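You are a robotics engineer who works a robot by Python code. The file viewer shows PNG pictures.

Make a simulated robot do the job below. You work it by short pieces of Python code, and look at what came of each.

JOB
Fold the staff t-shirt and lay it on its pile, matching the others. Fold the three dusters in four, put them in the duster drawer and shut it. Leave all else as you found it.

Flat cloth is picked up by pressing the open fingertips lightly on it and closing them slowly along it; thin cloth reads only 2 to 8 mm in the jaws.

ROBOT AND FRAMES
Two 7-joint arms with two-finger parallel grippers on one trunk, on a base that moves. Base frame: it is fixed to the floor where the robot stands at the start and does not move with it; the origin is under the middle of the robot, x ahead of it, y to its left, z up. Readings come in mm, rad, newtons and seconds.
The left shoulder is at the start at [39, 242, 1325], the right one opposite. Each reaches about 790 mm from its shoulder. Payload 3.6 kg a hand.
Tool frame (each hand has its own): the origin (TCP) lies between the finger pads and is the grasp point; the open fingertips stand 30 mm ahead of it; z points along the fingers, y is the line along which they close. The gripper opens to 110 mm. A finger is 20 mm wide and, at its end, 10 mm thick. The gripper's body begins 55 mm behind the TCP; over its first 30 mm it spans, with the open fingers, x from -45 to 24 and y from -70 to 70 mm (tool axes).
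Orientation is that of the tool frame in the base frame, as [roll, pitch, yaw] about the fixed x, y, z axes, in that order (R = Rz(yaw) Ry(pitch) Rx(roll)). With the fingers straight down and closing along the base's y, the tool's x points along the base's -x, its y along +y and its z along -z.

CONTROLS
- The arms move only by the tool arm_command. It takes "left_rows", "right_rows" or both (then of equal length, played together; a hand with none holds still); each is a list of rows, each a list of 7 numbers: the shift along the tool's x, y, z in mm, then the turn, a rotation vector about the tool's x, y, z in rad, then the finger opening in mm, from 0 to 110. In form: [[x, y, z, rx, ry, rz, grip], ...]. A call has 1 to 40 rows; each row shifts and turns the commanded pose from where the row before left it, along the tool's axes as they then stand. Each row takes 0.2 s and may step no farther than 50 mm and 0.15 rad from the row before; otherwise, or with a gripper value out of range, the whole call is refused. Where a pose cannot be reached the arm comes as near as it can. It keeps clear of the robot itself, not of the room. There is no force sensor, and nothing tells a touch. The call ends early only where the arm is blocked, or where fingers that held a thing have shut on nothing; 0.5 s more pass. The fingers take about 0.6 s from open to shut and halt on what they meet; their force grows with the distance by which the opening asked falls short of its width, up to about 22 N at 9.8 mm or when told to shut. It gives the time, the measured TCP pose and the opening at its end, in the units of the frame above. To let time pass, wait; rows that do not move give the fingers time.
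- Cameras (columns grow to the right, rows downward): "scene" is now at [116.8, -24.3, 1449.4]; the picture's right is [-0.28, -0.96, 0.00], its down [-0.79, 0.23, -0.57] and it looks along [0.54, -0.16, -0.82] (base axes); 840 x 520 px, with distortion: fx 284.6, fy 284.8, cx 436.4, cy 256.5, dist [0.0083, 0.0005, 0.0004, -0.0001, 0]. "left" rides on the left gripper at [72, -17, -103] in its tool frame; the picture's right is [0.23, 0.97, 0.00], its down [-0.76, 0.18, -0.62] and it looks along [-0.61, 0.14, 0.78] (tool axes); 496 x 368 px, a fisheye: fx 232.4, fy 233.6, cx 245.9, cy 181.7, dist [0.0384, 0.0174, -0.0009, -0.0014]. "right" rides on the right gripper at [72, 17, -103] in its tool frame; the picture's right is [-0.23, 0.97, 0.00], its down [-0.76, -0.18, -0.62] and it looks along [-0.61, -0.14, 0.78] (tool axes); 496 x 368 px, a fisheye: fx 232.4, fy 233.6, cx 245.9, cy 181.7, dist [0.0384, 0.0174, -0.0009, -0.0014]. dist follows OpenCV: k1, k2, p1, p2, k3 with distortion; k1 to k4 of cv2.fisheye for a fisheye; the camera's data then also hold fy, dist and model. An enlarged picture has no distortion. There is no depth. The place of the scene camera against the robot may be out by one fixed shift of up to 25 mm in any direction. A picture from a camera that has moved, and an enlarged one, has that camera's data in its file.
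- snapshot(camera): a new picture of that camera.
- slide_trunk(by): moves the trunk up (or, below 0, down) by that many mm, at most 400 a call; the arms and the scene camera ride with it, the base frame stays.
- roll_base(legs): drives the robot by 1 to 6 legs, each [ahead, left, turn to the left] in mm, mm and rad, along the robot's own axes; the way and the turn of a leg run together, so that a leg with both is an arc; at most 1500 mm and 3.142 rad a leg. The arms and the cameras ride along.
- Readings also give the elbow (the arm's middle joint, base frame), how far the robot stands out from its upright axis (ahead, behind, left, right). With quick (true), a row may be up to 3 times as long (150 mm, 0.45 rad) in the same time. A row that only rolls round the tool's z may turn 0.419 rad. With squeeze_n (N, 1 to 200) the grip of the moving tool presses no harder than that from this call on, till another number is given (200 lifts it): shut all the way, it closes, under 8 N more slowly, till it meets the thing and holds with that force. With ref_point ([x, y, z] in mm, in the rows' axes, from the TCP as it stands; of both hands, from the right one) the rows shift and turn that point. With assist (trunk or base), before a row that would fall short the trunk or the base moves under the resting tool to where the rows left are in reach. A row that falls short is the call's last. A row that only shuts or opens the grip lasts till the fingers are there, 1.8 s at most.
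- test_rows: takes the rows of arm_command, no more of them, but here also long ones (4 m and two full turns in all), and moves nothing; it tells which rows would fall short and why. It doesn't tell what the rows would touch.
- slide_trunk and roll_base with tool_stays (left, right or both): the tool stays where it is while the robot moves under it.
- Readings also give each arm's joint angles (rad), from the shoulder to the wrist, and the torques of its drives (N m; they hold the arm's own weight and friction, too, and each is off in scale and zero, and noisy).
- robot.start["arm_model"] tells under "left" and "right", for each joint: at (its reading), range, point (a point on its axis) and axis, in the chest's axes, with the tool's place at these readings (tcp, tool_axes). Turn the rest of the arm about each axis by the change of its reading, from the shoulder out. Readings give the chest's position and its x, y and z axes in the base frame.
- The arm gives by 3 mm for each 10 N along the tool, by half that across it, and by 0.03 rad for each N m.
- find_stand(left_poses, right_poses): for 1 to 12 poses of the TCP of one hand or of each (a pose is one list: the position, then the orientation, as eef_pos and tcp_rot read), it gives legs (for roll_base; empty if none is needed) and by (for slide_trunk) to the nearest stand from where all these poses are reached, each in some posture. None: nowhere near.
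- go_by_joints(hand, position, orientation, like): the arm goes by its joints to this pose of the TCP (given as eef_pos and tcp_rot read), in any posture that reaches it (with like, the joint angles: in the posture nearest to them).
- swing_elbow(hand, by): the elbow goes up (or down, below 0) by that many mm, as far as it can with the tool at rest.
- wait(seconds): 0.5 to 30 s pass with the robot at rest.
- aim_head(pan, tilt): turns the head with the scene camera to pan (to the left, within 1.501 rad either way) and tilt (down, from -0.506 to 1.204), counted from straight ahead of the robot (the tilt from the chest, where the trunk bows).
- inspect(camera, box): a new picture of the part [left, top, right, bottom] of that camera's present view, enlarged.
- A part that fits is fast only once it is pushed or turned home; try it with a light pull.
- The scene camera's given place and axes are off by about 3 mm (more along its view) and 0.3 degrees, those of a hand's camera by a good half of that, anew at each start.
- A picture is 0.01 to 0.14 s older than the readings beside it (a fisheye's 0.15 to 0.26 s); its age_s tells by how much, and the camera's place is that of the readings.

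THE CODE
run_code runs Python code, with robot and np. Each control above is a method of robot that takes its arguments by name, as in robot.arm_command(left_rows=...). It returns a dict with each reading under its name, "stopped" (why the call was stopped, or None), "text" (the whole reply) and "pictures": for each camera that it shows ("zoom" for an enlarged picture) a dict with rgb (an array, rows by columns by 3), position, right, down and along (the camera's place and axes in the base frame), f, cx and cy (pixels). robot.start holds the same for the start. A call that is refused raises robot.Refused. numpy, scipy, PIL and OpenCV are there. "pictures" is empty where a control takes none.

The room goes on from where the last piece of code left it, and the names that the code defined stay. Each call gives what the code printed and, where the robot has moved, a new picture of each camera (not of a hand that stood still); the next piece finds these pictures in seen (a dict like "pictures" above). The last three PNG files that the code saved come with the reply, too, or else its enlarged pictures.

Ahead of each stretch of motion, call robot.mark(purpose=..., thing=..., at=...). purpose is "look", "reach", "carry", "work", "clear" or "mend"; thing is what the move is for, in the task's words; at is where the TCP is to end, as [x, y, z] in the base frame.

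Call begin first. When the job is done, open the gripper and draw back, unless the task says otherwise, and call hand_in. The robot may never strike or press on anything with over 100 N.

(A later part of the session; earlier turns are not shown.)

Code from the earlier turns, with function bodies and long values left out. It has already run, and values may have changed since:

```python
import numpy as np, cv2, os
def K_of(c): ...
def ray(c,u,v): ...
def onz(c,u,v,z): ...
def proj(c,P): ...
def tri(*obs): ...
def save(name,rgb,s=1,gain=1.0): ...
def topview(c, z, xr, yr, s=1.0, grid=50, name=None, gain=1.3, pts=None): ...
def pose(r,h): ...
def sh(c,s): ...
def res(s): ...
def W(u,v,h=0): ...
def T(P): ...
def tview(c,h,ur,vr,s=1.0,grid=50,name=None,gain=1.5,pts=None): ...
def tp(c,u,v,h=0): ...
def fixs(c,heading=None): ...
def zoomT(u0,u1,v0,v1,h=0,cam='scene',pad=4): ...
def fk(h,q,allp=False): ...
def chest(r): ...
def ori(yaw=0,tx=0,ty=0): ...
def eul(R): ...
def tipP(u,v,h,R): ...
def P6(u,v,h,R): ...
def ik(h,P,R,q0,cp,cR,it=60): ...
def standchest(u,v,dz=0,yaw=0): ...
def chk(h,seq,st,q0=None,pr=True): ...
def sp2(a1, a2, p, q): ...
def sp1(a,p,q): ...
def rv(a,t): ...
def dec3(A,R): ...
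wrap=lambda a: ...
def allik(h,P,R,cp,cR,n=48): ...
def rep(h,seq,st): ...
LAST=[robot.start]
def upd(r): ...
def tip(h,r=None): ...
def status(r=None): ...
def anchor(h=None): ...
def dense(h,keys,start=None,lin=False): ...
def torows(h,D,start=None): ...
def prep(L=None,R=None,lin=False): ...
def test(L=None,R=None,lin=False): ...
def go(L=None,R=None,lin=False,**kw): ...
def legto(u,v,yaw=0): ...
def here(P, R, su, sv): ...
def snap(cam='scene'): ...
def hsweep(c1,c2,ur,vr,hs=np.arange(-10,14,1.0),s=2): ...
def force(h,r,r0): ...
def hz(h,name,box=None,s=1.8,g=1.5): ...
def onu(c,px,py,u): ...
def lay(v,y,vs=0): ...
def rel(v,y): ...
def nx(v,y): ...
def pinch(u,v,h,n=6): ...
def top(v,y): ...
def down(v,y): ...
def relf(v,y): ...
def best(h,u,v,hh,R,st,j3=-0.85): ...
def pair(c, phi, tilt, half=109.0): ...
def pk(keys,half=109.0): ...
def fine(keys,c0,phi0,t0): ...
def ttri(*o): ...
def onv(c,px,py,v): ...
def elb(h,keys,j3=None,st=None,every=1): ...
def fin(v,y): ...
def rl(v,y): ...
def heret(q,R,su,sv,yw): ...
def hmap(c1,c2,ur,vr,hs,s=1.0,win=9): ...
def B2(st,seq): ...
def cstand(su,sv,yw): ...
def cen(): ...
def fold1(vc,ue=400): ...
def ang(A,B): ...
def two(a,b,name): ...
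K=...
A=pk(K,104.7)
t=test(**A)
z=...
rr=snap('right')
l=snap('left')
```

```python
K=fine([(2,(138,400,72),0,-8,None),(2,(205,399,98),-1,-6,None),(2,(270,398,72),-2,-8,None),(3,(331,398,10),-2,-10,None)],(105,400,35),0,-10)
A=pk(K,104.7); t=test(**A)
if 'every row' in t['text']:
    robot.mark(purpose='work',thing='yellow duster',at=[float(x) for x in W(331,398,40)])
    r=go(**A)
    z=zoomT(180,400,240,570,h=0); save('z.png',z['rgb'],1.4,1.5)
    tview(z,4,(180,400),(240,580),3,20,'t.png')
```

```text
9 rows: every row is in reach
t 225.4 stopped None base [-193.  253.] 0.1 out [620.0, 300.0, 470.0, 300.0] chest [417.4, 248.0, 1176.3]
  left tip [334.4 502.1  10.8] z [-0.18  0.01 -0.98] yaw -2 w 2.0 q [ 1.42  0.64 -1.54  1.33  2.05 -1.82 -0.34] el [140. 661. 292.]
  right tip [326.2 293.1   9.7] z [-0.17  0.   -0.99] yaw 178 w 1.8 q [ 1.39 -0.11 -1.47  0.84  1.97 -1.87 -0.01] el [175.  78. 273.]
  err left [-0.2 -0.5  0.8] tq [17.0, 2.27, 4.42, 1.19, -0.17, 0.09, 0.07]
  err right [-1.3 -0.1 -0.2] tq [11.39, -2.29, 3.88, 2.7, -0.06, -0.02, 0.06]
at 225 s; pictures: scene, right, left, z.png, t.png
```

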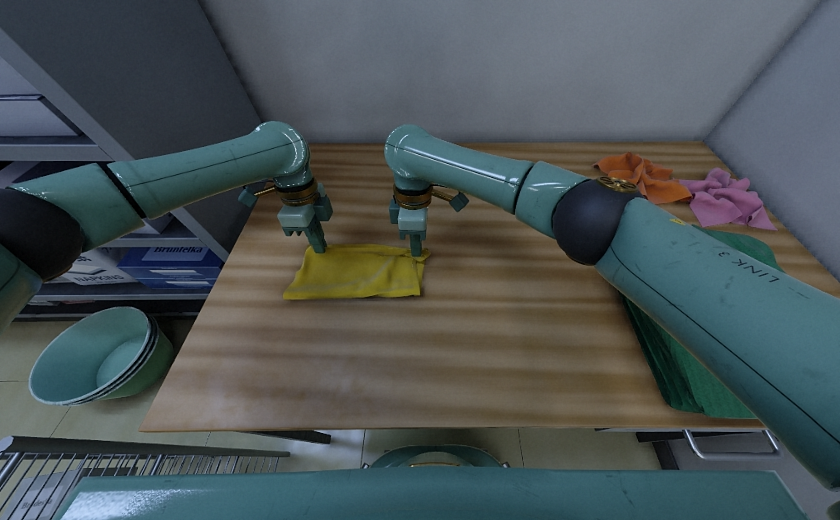

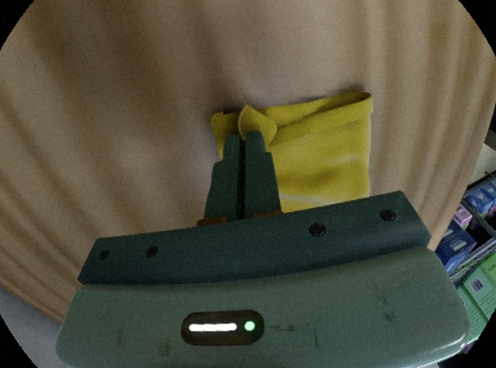

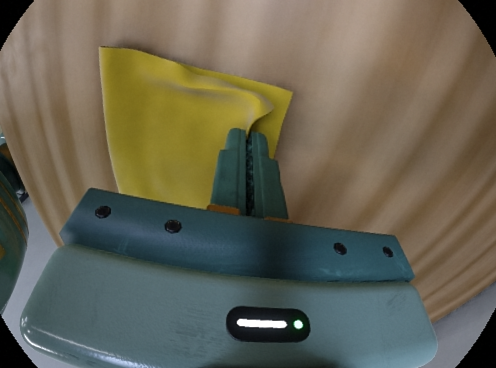

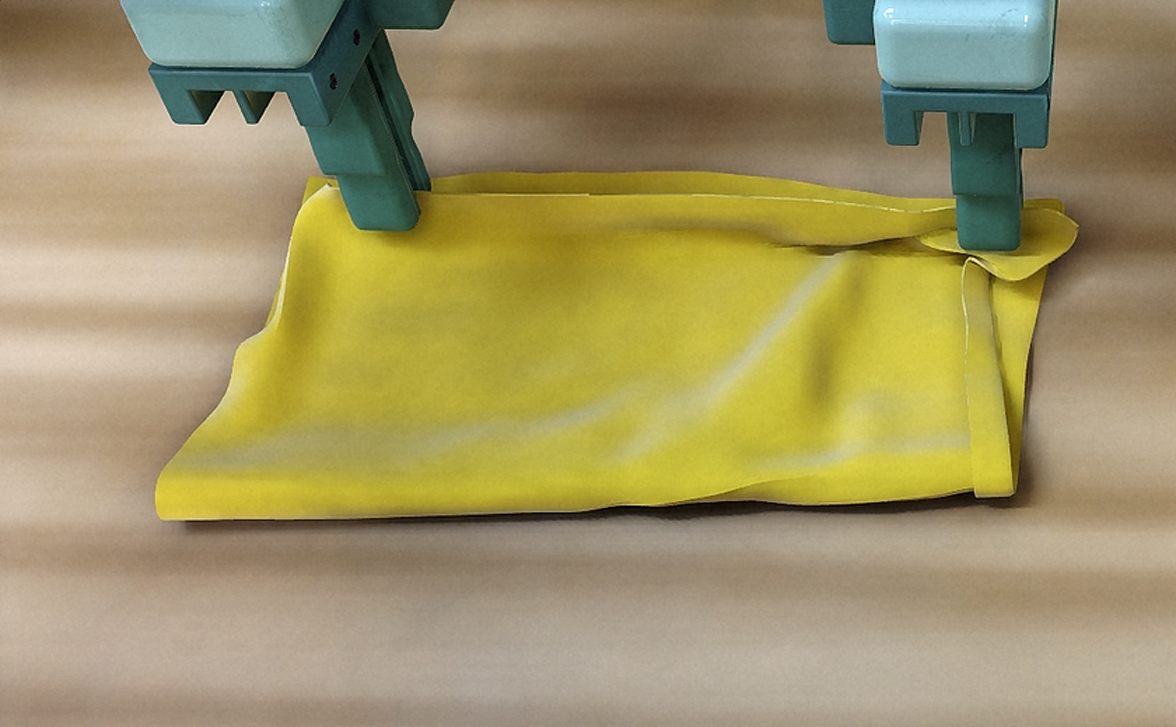

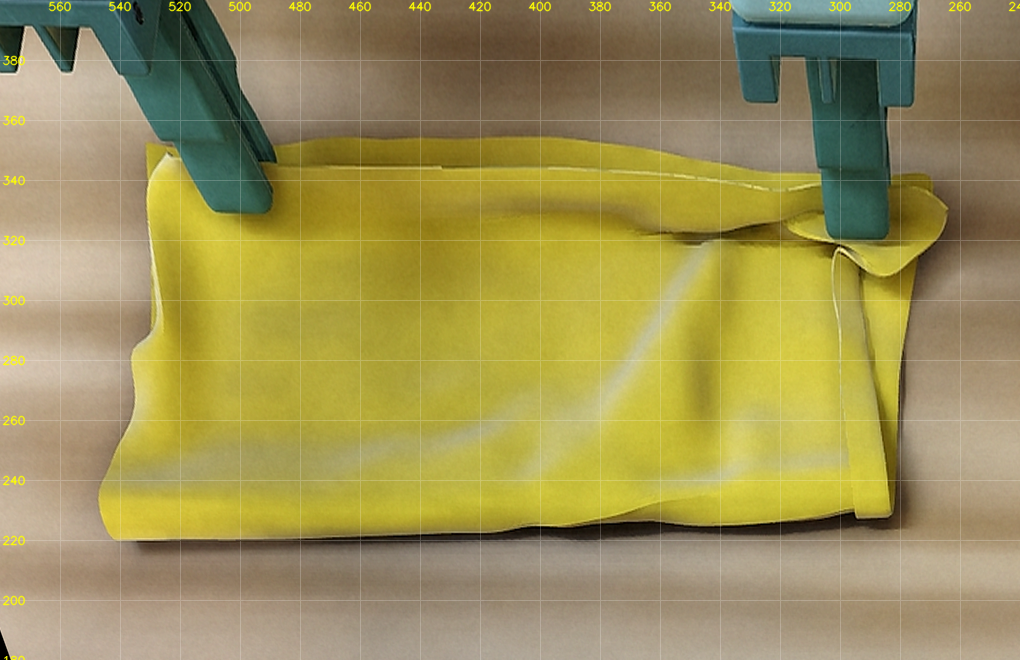

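```python
a,b=tip('left'),tip('right')
KL=[(2,(a[0],a[1],9),None,22),(2,(a[0]+2,a[1]-4,55),ori(5,-6),26),(11,(284,292,42),ori(90,0,8),46)]
KR=[(2,(b[0],b[1],8),None,22),(2,(b[0]+2,b[1]-12,60),ori(178,-4),26),(8,(330,60,130),ori(180,10),30)]
t=test(L=KL,R=KR)
if 'every row' in t['text']:
    robot.mark(purpose='reach',thing='yellow duster',at=[float(x) for x in tipP(284,292,42,ori(90,0,8))])
    r=go(L=KL,R=KR)
    zl=hz('left','zl.png',[110,20,390,240]); tview(zl,4,(210,360),(240,360),5,20,'tl.png')
    z=zoomT(180,400,240,570,h=0); tview(z,4,(180,400),(240,580),3,20,'t.png')
```

```text
15 rows: every row is in reach
t 229.0 stopped None base [-193.  253.] 0.1 out [560.0, 300.0, 330.0, 500.0] chest [418.2, 248.0, 1174.7]
  left tip [283.4 291.8  42.7] z [-0.    0.14 -0.99] yaw 90 w 47.2 q [ 1.7   0.16 -1.89  1.51  2.03 -1.66  1.86] el [197. 522. 352.]
  right tip [329.3  59.4 129.8] z [ 0.18 -0.   -0.98] yaw -180 w 28.8 q [ 1.54  0.76 -1.4   1.85  1.9  -1.9   0.1 ] el [ 127. -178.  328.]
  err left [-0.6 -0.1  0.7] tq [16.8, -0.1, 4.95, -0.02, -0.17, 0.13, -0.01]
  err right [-0.8 -0.5 -0.2] tq [9.95, 0.28, 6.04, 0.76, -0.24, -0.01, 0.03]
at 229 s; pictures: scene, right, left, zl.png, tl.png, t.png
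```

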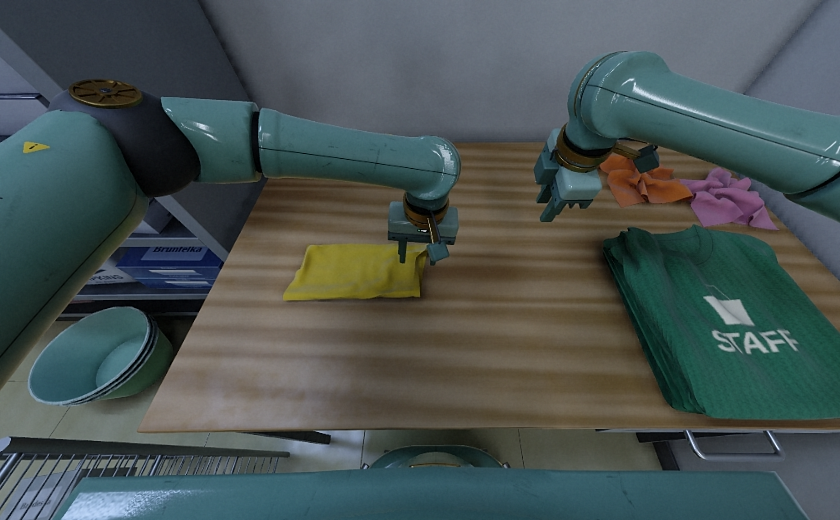

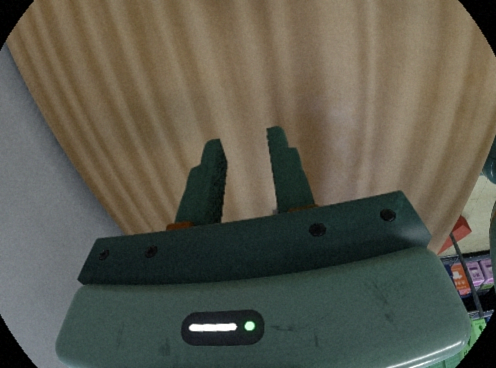

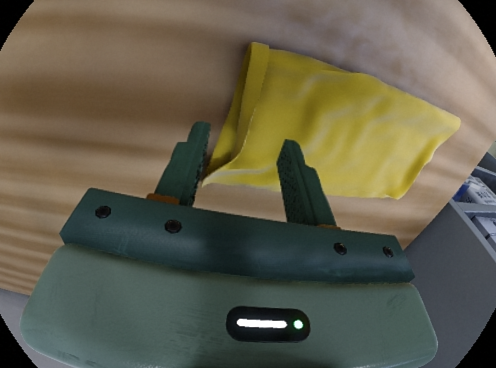

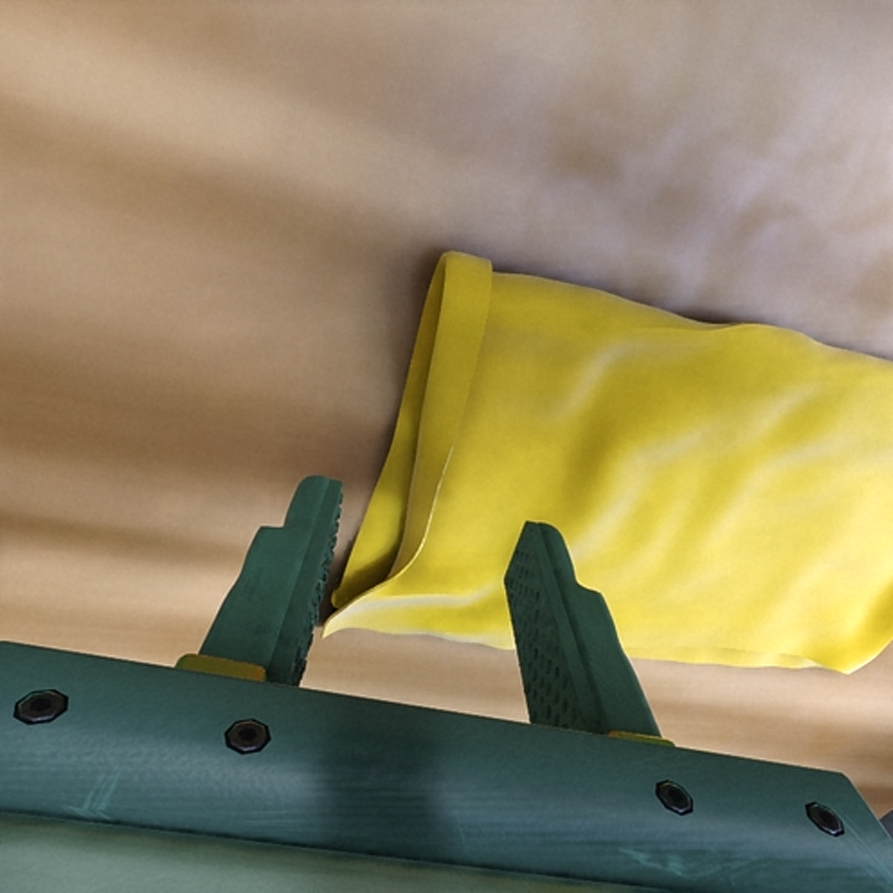

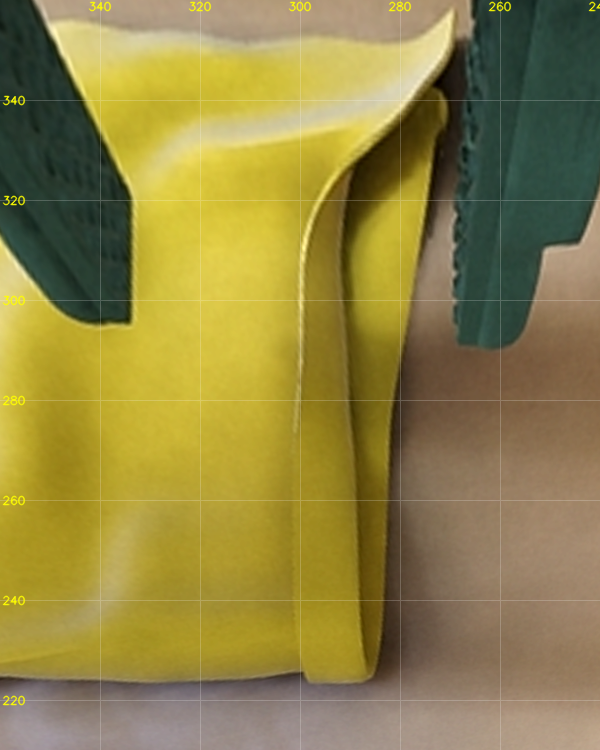

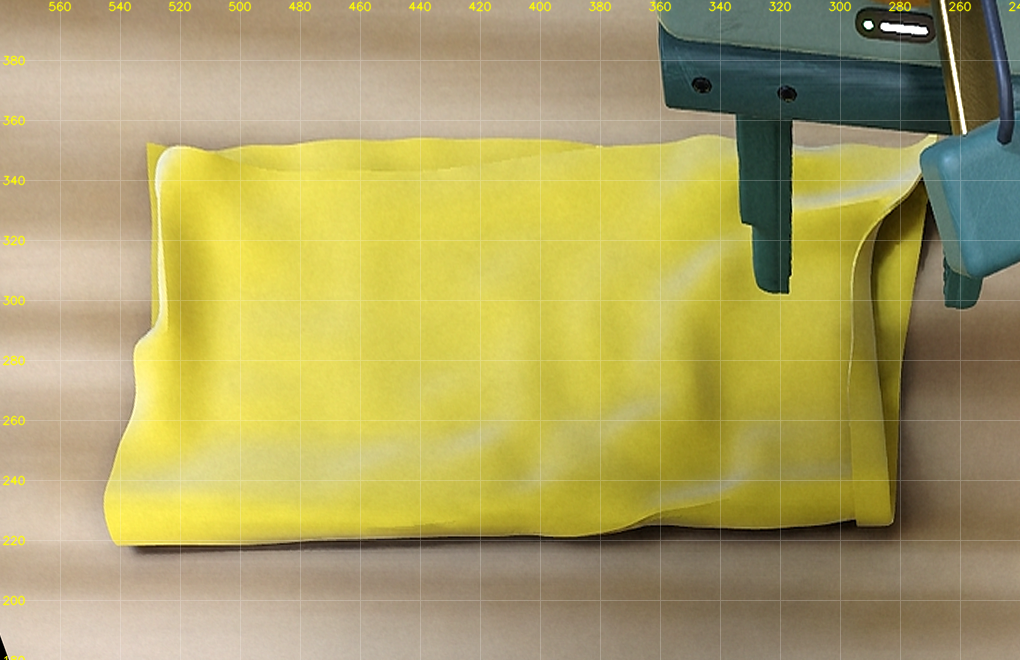

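```python
robot.mark(purpose='reach',thing='yellow duster',at=[float(x) for x in tipP(289,293,-4,ori(90,0,8))])
r0=LAST[0]
r=go(L=[(2,(289,293,10),None,42),(2,(289,293,-2.5),None,42),(2,(289,293,-3.7),None,20),(1,(289,293,-4.2),None,10),(1,None,None,0)],lin=True)
print(force('left',r,r0))
zl=hz('left','zl.png',[140,30,360,230])
z=zoomT(200,370,250,400,h=0); save('z.png',z['rgb'],1.2,1.5)
```

```text
t 232.3 stopped None base [-193.  253.] 0.1 out [560.0, 300.0, 320.0, 500.0] chest [417.5, 247.8, 1174.6]
  left tip [289.6 292.7  -0.7] z [ 0.    0.14 -0.99] yaw 90 w 2.6 q [ 1.61  0.14 -1.91  1.42  1.94 -1.6   1.81] el [194. 514. 322.]
  right tip [328.9  59.3 129.9] z [ 0.18 -0.   -0.98] yaw -180 w 28.8 q [ 1.54  0.76 -1.4   1.85  1.9  -1.9   0.1 ] el [ 127. -178.  328.]
  err left [ 0.5 -0.3  3.5] tq [13.0, -2.45, 3.21, 0.59, 0.19, 0.49, 0.02]
[1.6 2.4 7.9]
at 232 s; pictures: scene, left, zl.png, z.png
```

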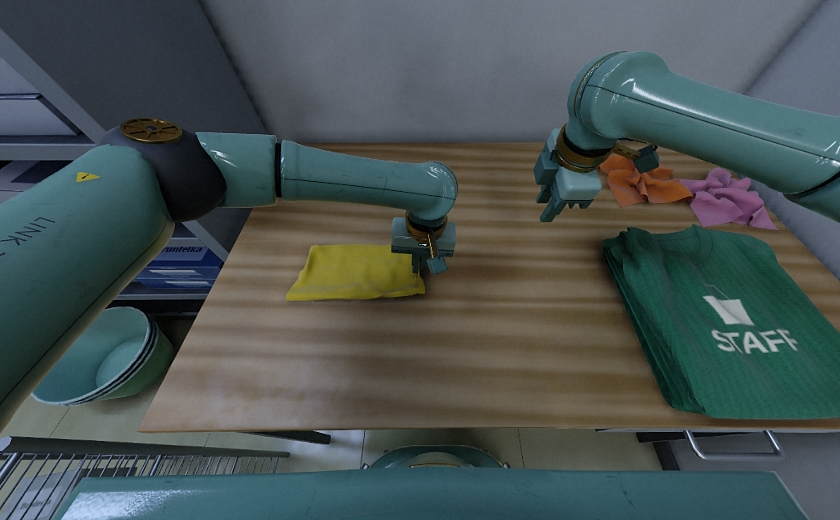

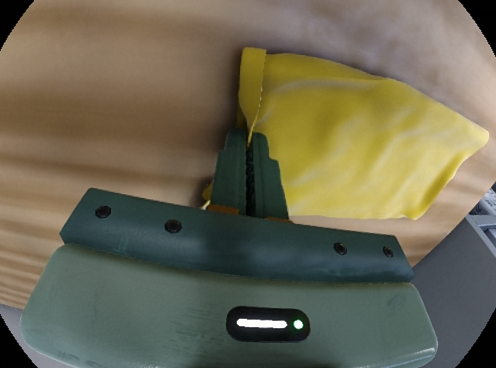

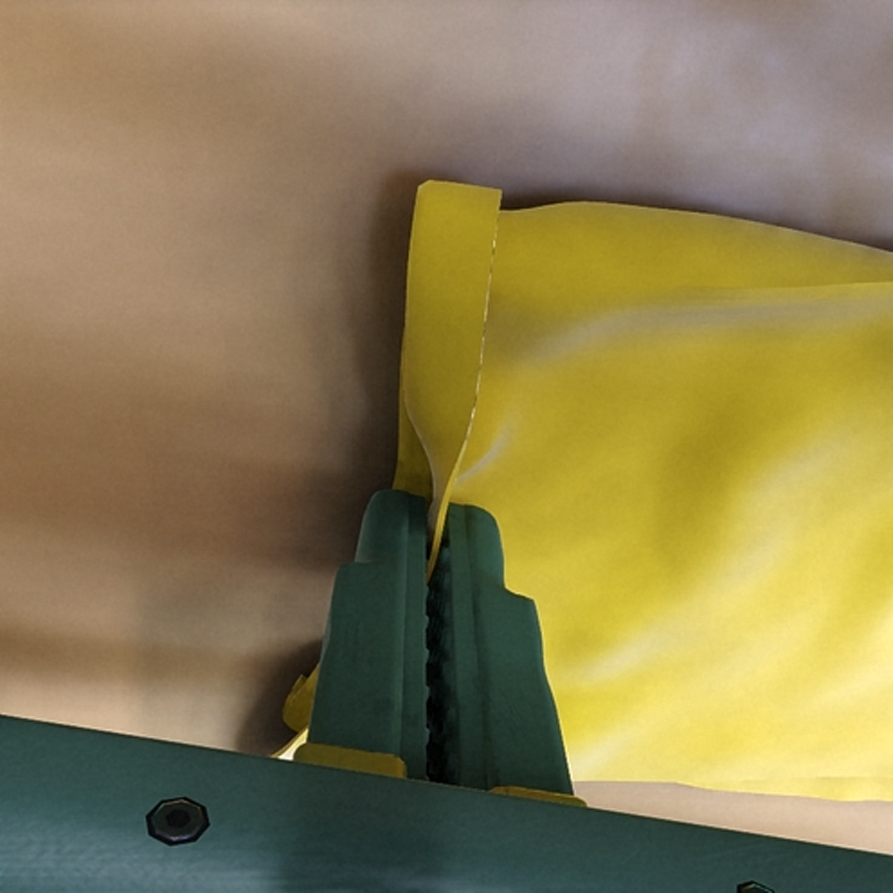

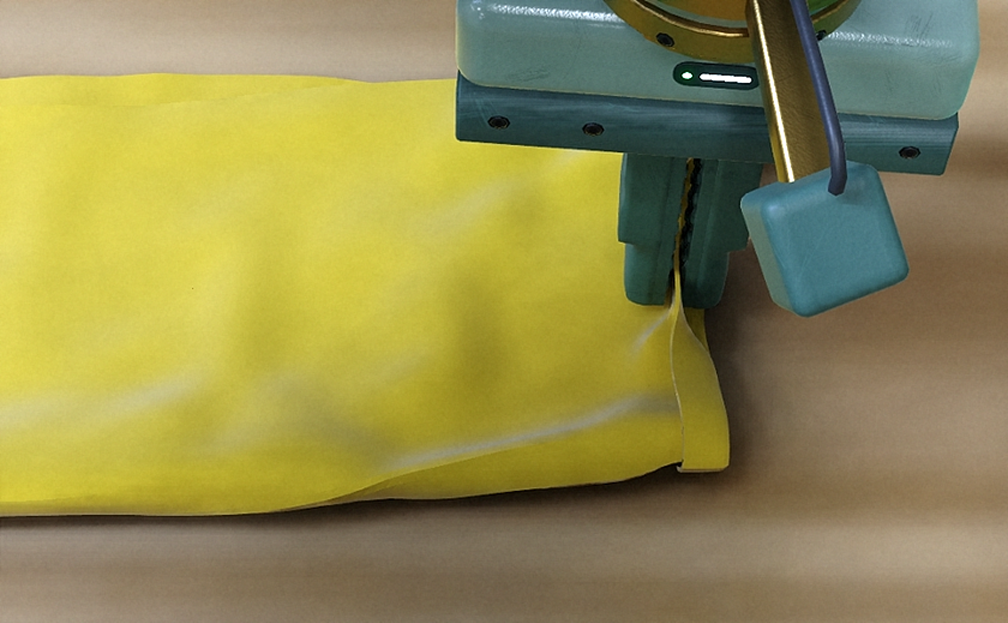

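```python
robot.mark(purpose='mend',thing='yellow duster',at=[float(x) for x in tipP(292,303,9,ori(90,0,1))])
r=go(L=[(1,(289,294,3),None,10),(2,(292,303,9),ori(90,0,1),28)],lin=True)
zl=hz('left','zl.png',[160,50,340,210]); tview(zl,2,(230,350),(255,345),7,10,'tl.png')
z=zoomT(200,370,250,400,h=0); save('z.png',z['rgb'],1.2,1.5)
```

```text
t 233.4 stopped None base [-193.  253.] 0.1 out [560.0, 300.0, 360.0, 500.0] chest [418.2, 247.7, 1174.7]
  left tip [292.1 302.6   9.2] z [-0.01  0.02 -1.  ] yaw 90 w 27.6 q [ 1.6   0.26 -1.85  1.52  1.9  -1.52  1.74] el [190. 552. 322.]
  right tip [329.4  59.1 129.9] z [ 0.18 -0.   -0.98] yaw -180 w 28.8 q [ 1.54  0.76 -1.4   1.85  1.9  -1.9   0.1 ] el [ 126. -179.  328.]
  err left [ 0.2 -0.5  0.2] tq [16.87, -1.24, 4.59, 0.16, -0.1, 0.14, 0.03]
at 233 s; pictures: scene, left, zl.png, tl.png, z.png
```

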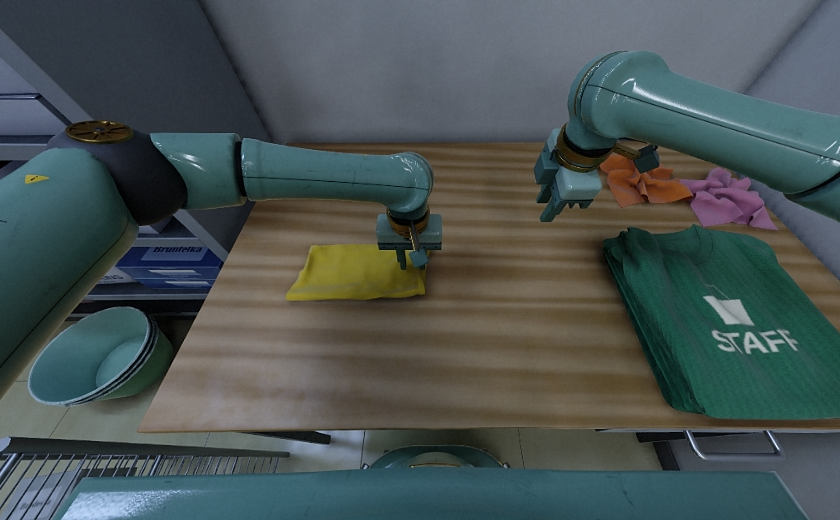

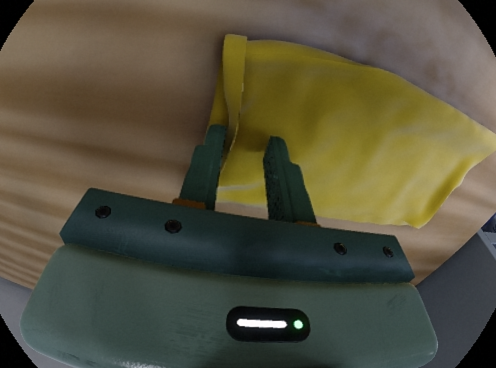

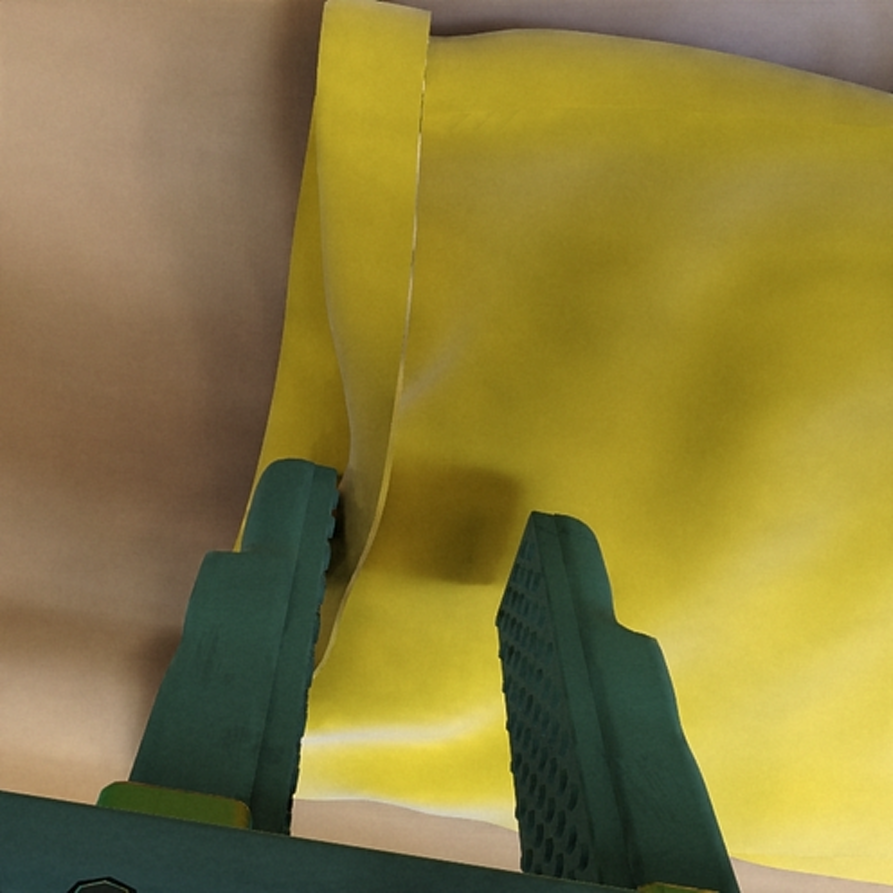

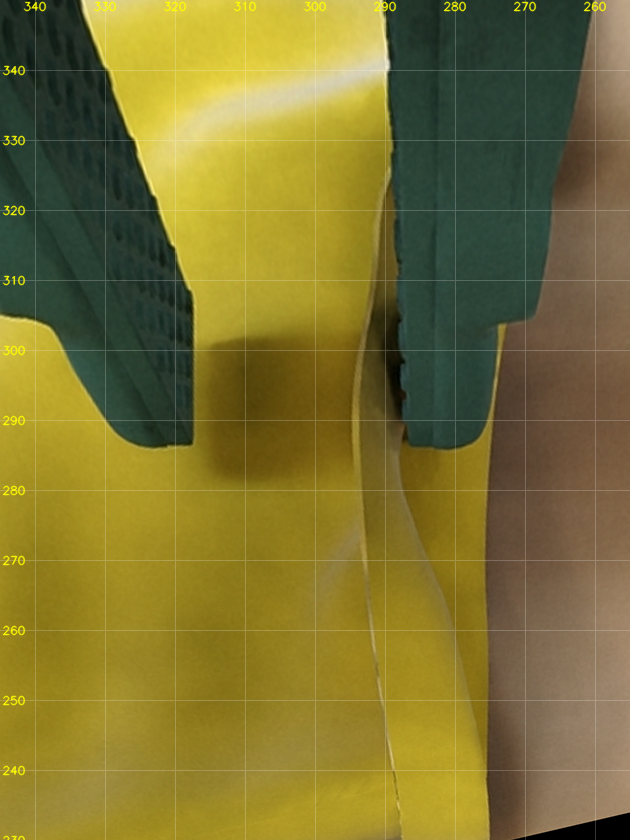

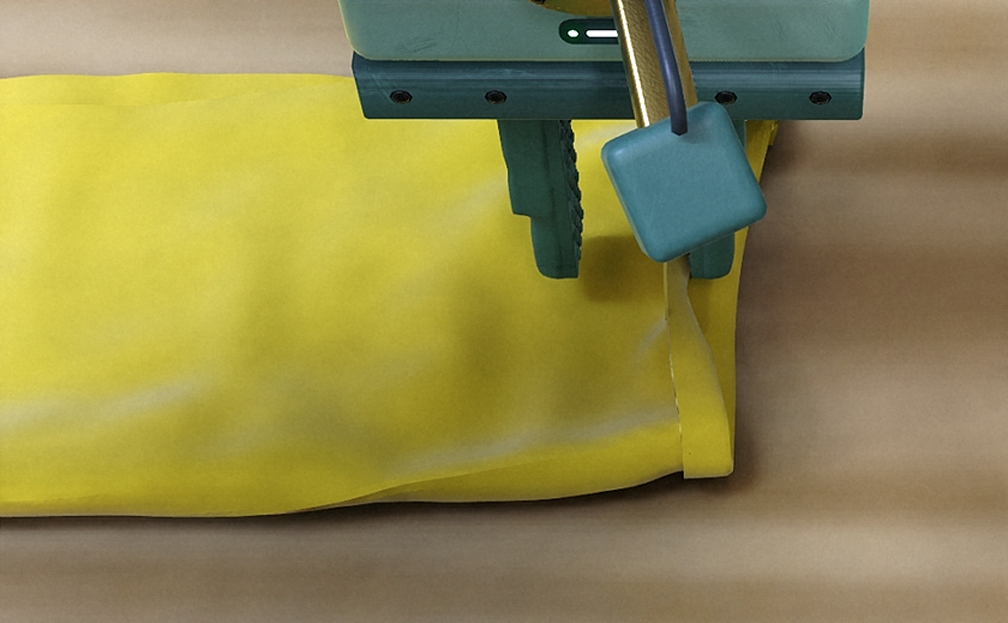

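```python
r0=LAST[0]
r=go(L=[(2,(293,301.5,-3.5),ori(90,0,0),28),(1,(293,302,-3.5),None,28),(3,(293,311,-3.8),None,11),(1,(293,312,-3.8),None,0),(1,None,None,0)],lin=True)
print(force('left',r,r0))
zl=hz('left','zl.png',[160,50,340,210])
z=zoomT(200,370,250,400,h=0); save('z.png',z['rgb'],1.2,1.5)
```

```text
t 235.4 stopped None base [-193.  253.] 0.1 out [560.0, 300.0, 370.0, 500.0] chest [417.8, 247.5, 1174.8]
  left tip [293.3 310.5   0. ] z [ 0. -0. -1.] yaw 90 w 2.8 q [ 1.57  0.3  -1.84  1.53  1.86 -1.48  1.7 ] el [187. 564. 315.]
  right tip [329.1  59.1 129.9] z [ 0.18 -0.   -0.98] yaw -180 w 28.8 q [ 1.54  0.76 -1.4   1.85  1.9  -1.9   0.1 ] el [ 126. -178.  328.]
  err left [ 0.2 -1.4  3.8] tq [13.32, -0.38, 2.69, 0.15, 0.15, -0.11, 0.02]
[ 1.8 -1.7  6.2]
at 235 s; pictures: scene, left, zl.png, z.png
```

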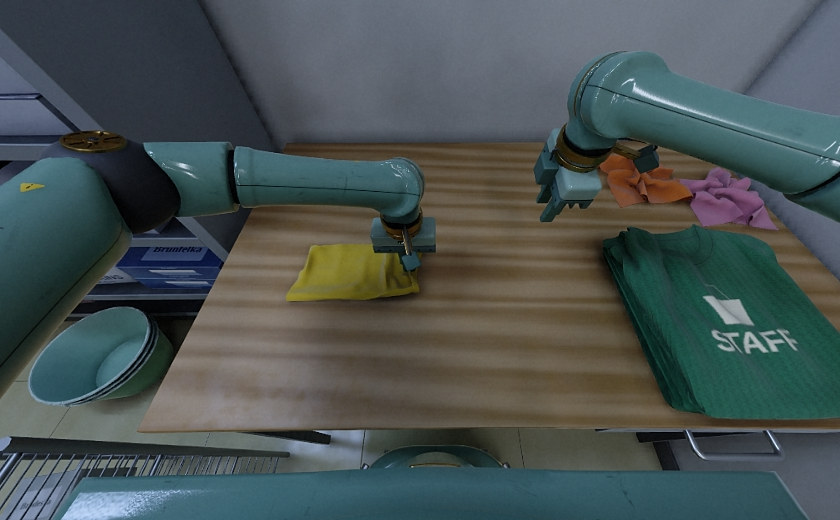

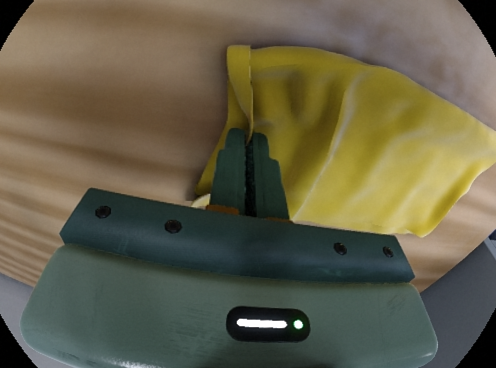

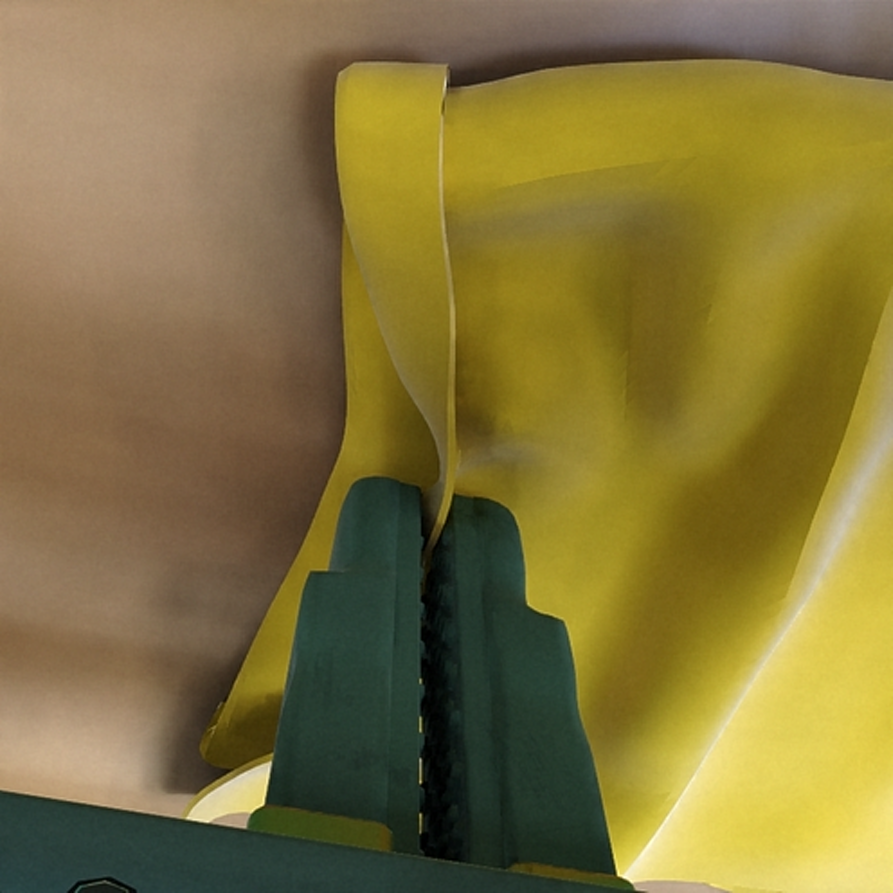

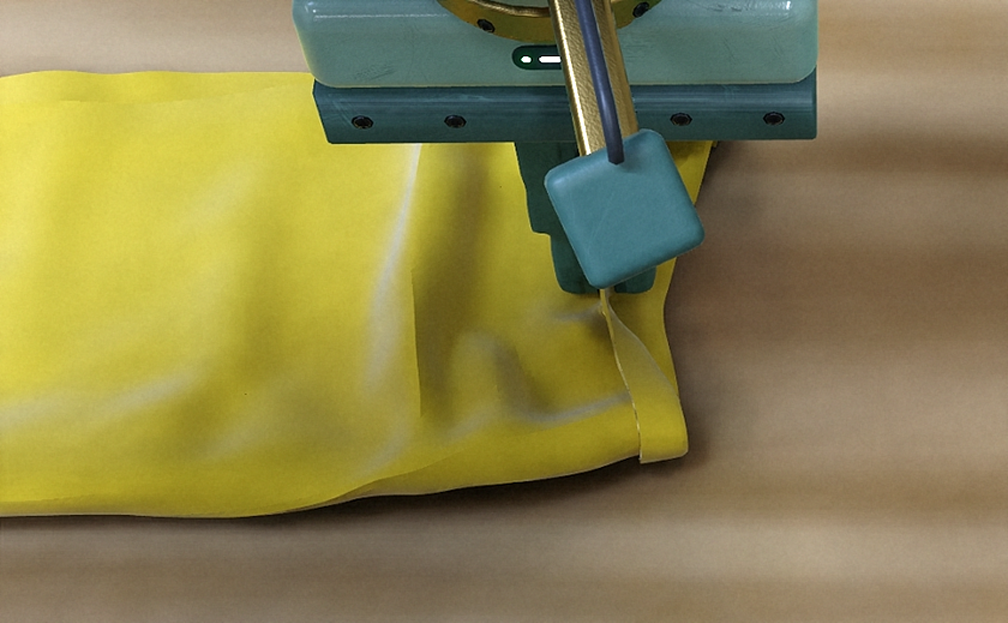

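```python
zl=hz('left','zl.png',[200,30,420,230]); z=zoomT(200,370,280,420,h=5); save('z.png',z['rgb'],1.3,1.5)
tview(zl,15,(210,370),(280,420),4,10,'tl.png'); tview(z,15,(210,370),(280,420),4,10,'ts.png'); two('tl.png','ts.png','a.png')
save('zl2.png',zl['rgb'],1.8,1.3); save('z2.png',z['rgb'],1.3,1.2); two('tl.png','ts.png','a.png')
```

```text
at 235 s; pictures: zl2.png, z2.png, a.png
```

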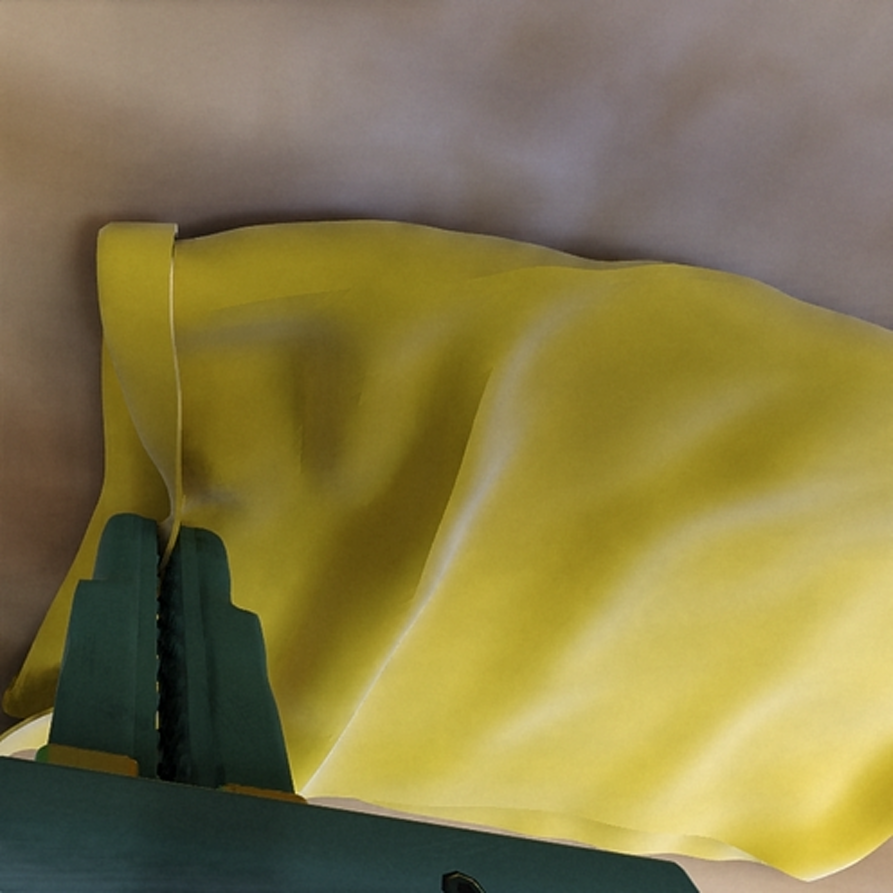

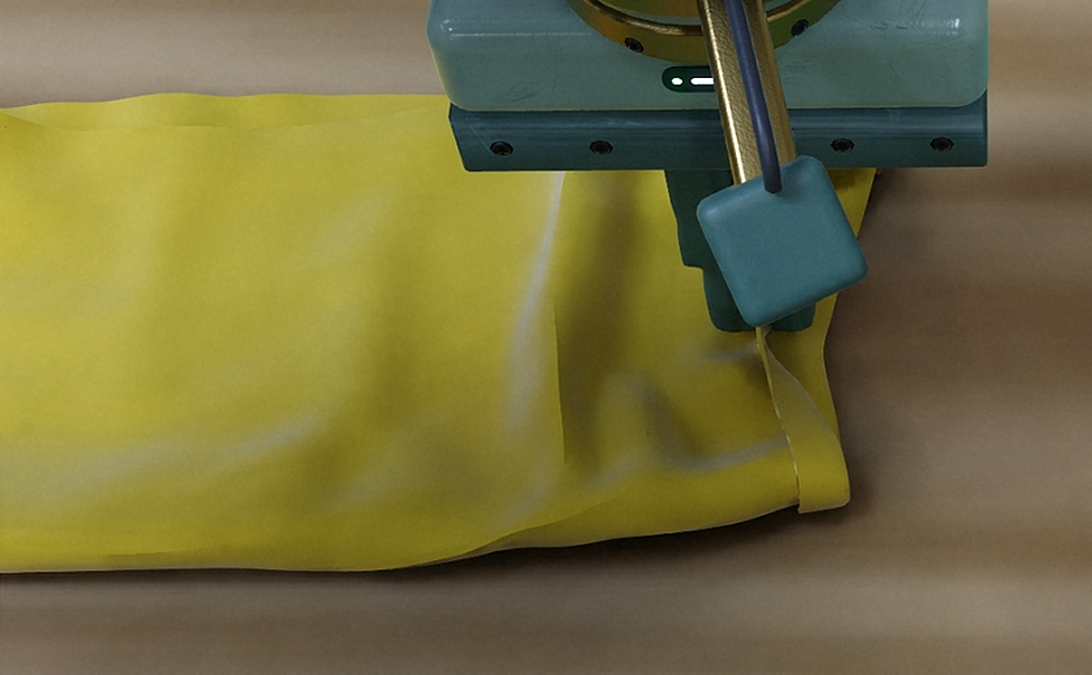

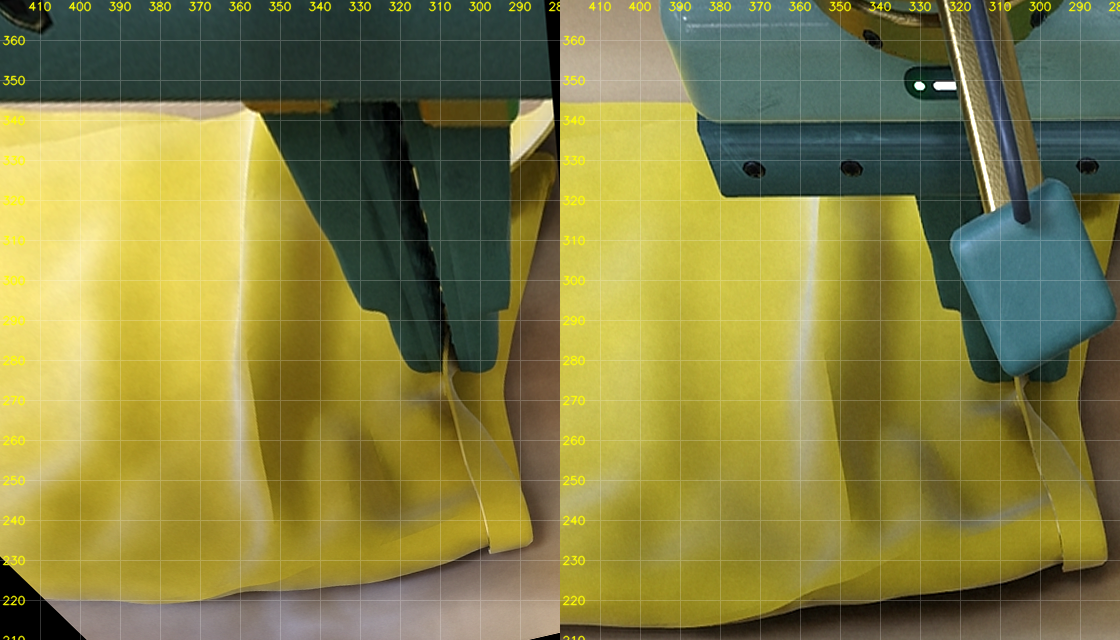

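```python
def piv(Q,w,al,press,u=293):
    a=np.radians(al);d=w/2+7
    return (u,Q+d*np.cos(a),d*np.sin(a)-press),ori(90,0,al),w
K=[(1,)+piv(302.5,9,4,2.5),(2,)+piv(302.5,22,12,2),(2,)+piv(302.5,35,17,2),(3,)+piv(302.5,35,-1.5,4.5)]
r=go(L=K,lin=True)
print(force('left',r,r0))
zl=hz('left','zl.png',[160,40,380,220])
z=zoomT(200,370,250,400,h=0); save('z.png',z['rgb'],1.2,1.4)
```

```text
t 237.4 stopped None base [-193.  253.] 0.1 out [560.0, 300.0, 390.0, 500.0] chest [417.6, 247.9, 1174.6]
  left tip [293.2 326.2  -1. ] z [-0.   -0.03 -1.  ] yaw 90 w 34.8 q [ 1.57  0.36 -1.83  1.57  1.84 -1.46  1.67] el [181. 582. 313.]
  right tip [328.9  59.4 130.1] z [ 0.18 -0.   -0.98] yaw -180 w 28.8 q [ 1.54  0.76 -1.4   1.85  1.9  -1.9   0.1 ] el [ 126. -179.  328.]
  err left [ 0.2 -0.7  4.2] tq [13.29, 0.73, 3.18, 0.31, -0.35, 0.0, -0.02]
[-0.3 -1.3  7.1]
at 237 s; pictures: scene, left, zl.png, z.png
```

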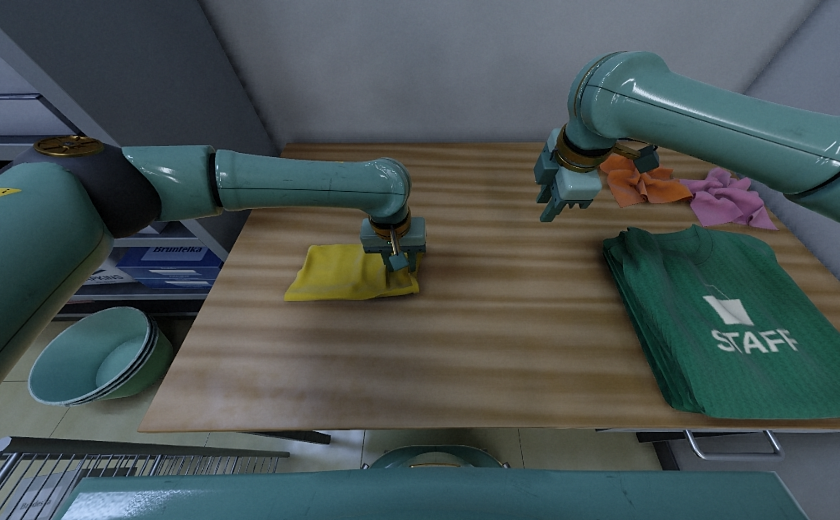

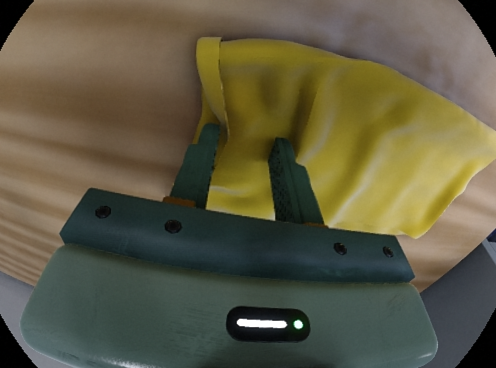

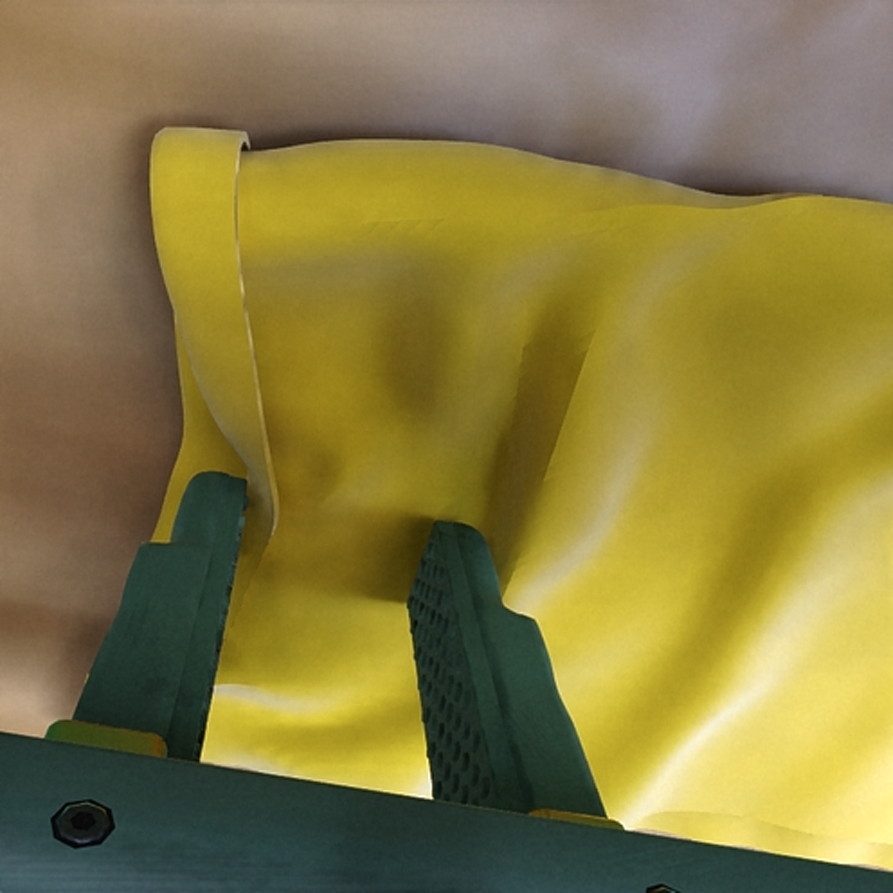

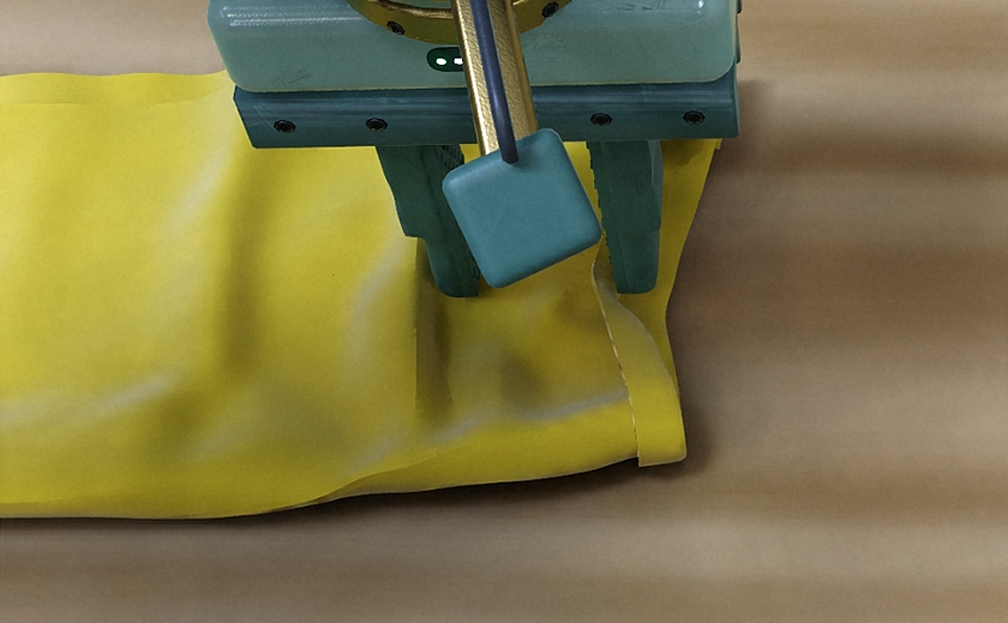

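```python
r=go(L=[(4,(293,337,-5),ori(90,0,-2.5),12),(1,(293,340,-4.5),None,0),(1,None,None,0)],lin=True)
print(force('left',r,r0))
zl=hz('left','zl.png',[160,40,380,220])
z=zoomT(200,370,250,400,h=0); save('z.png',z['rgb'],1.2,1.4)
```

```text
t 239.1 stopped None base [-193.  253.] 0.1 out [560.0, 300.0, 410.0, 500.0] chest [417.6, 247.4, 1174.5]
  left tip [292.8 337.9  -0.9] z [-0.   -0.05 -1.  ] yaw 90 w 6.0 q [ 1.56  0.41 -1.82  1.6   1.83 -1.44  1.65] el [177. 597. 312.]
  right tip [329.  59. 130.] z [ 0.18 -0.   -0.98] yaw -180 w 28.8 q [ 1.54  0.76 -1.4   1.85  1.9  -1.9   0.1 ] el [ 126. -179.  328.]
  err left [-0.2 -1.9  3.6] tq [13.17, 0.7, 2.96, -0.5, -0.31, -0.19, -0.03]
[-0.4 -1.9  7.5]
at 239 s; pictures: scene, left, zl.png, z.png
```

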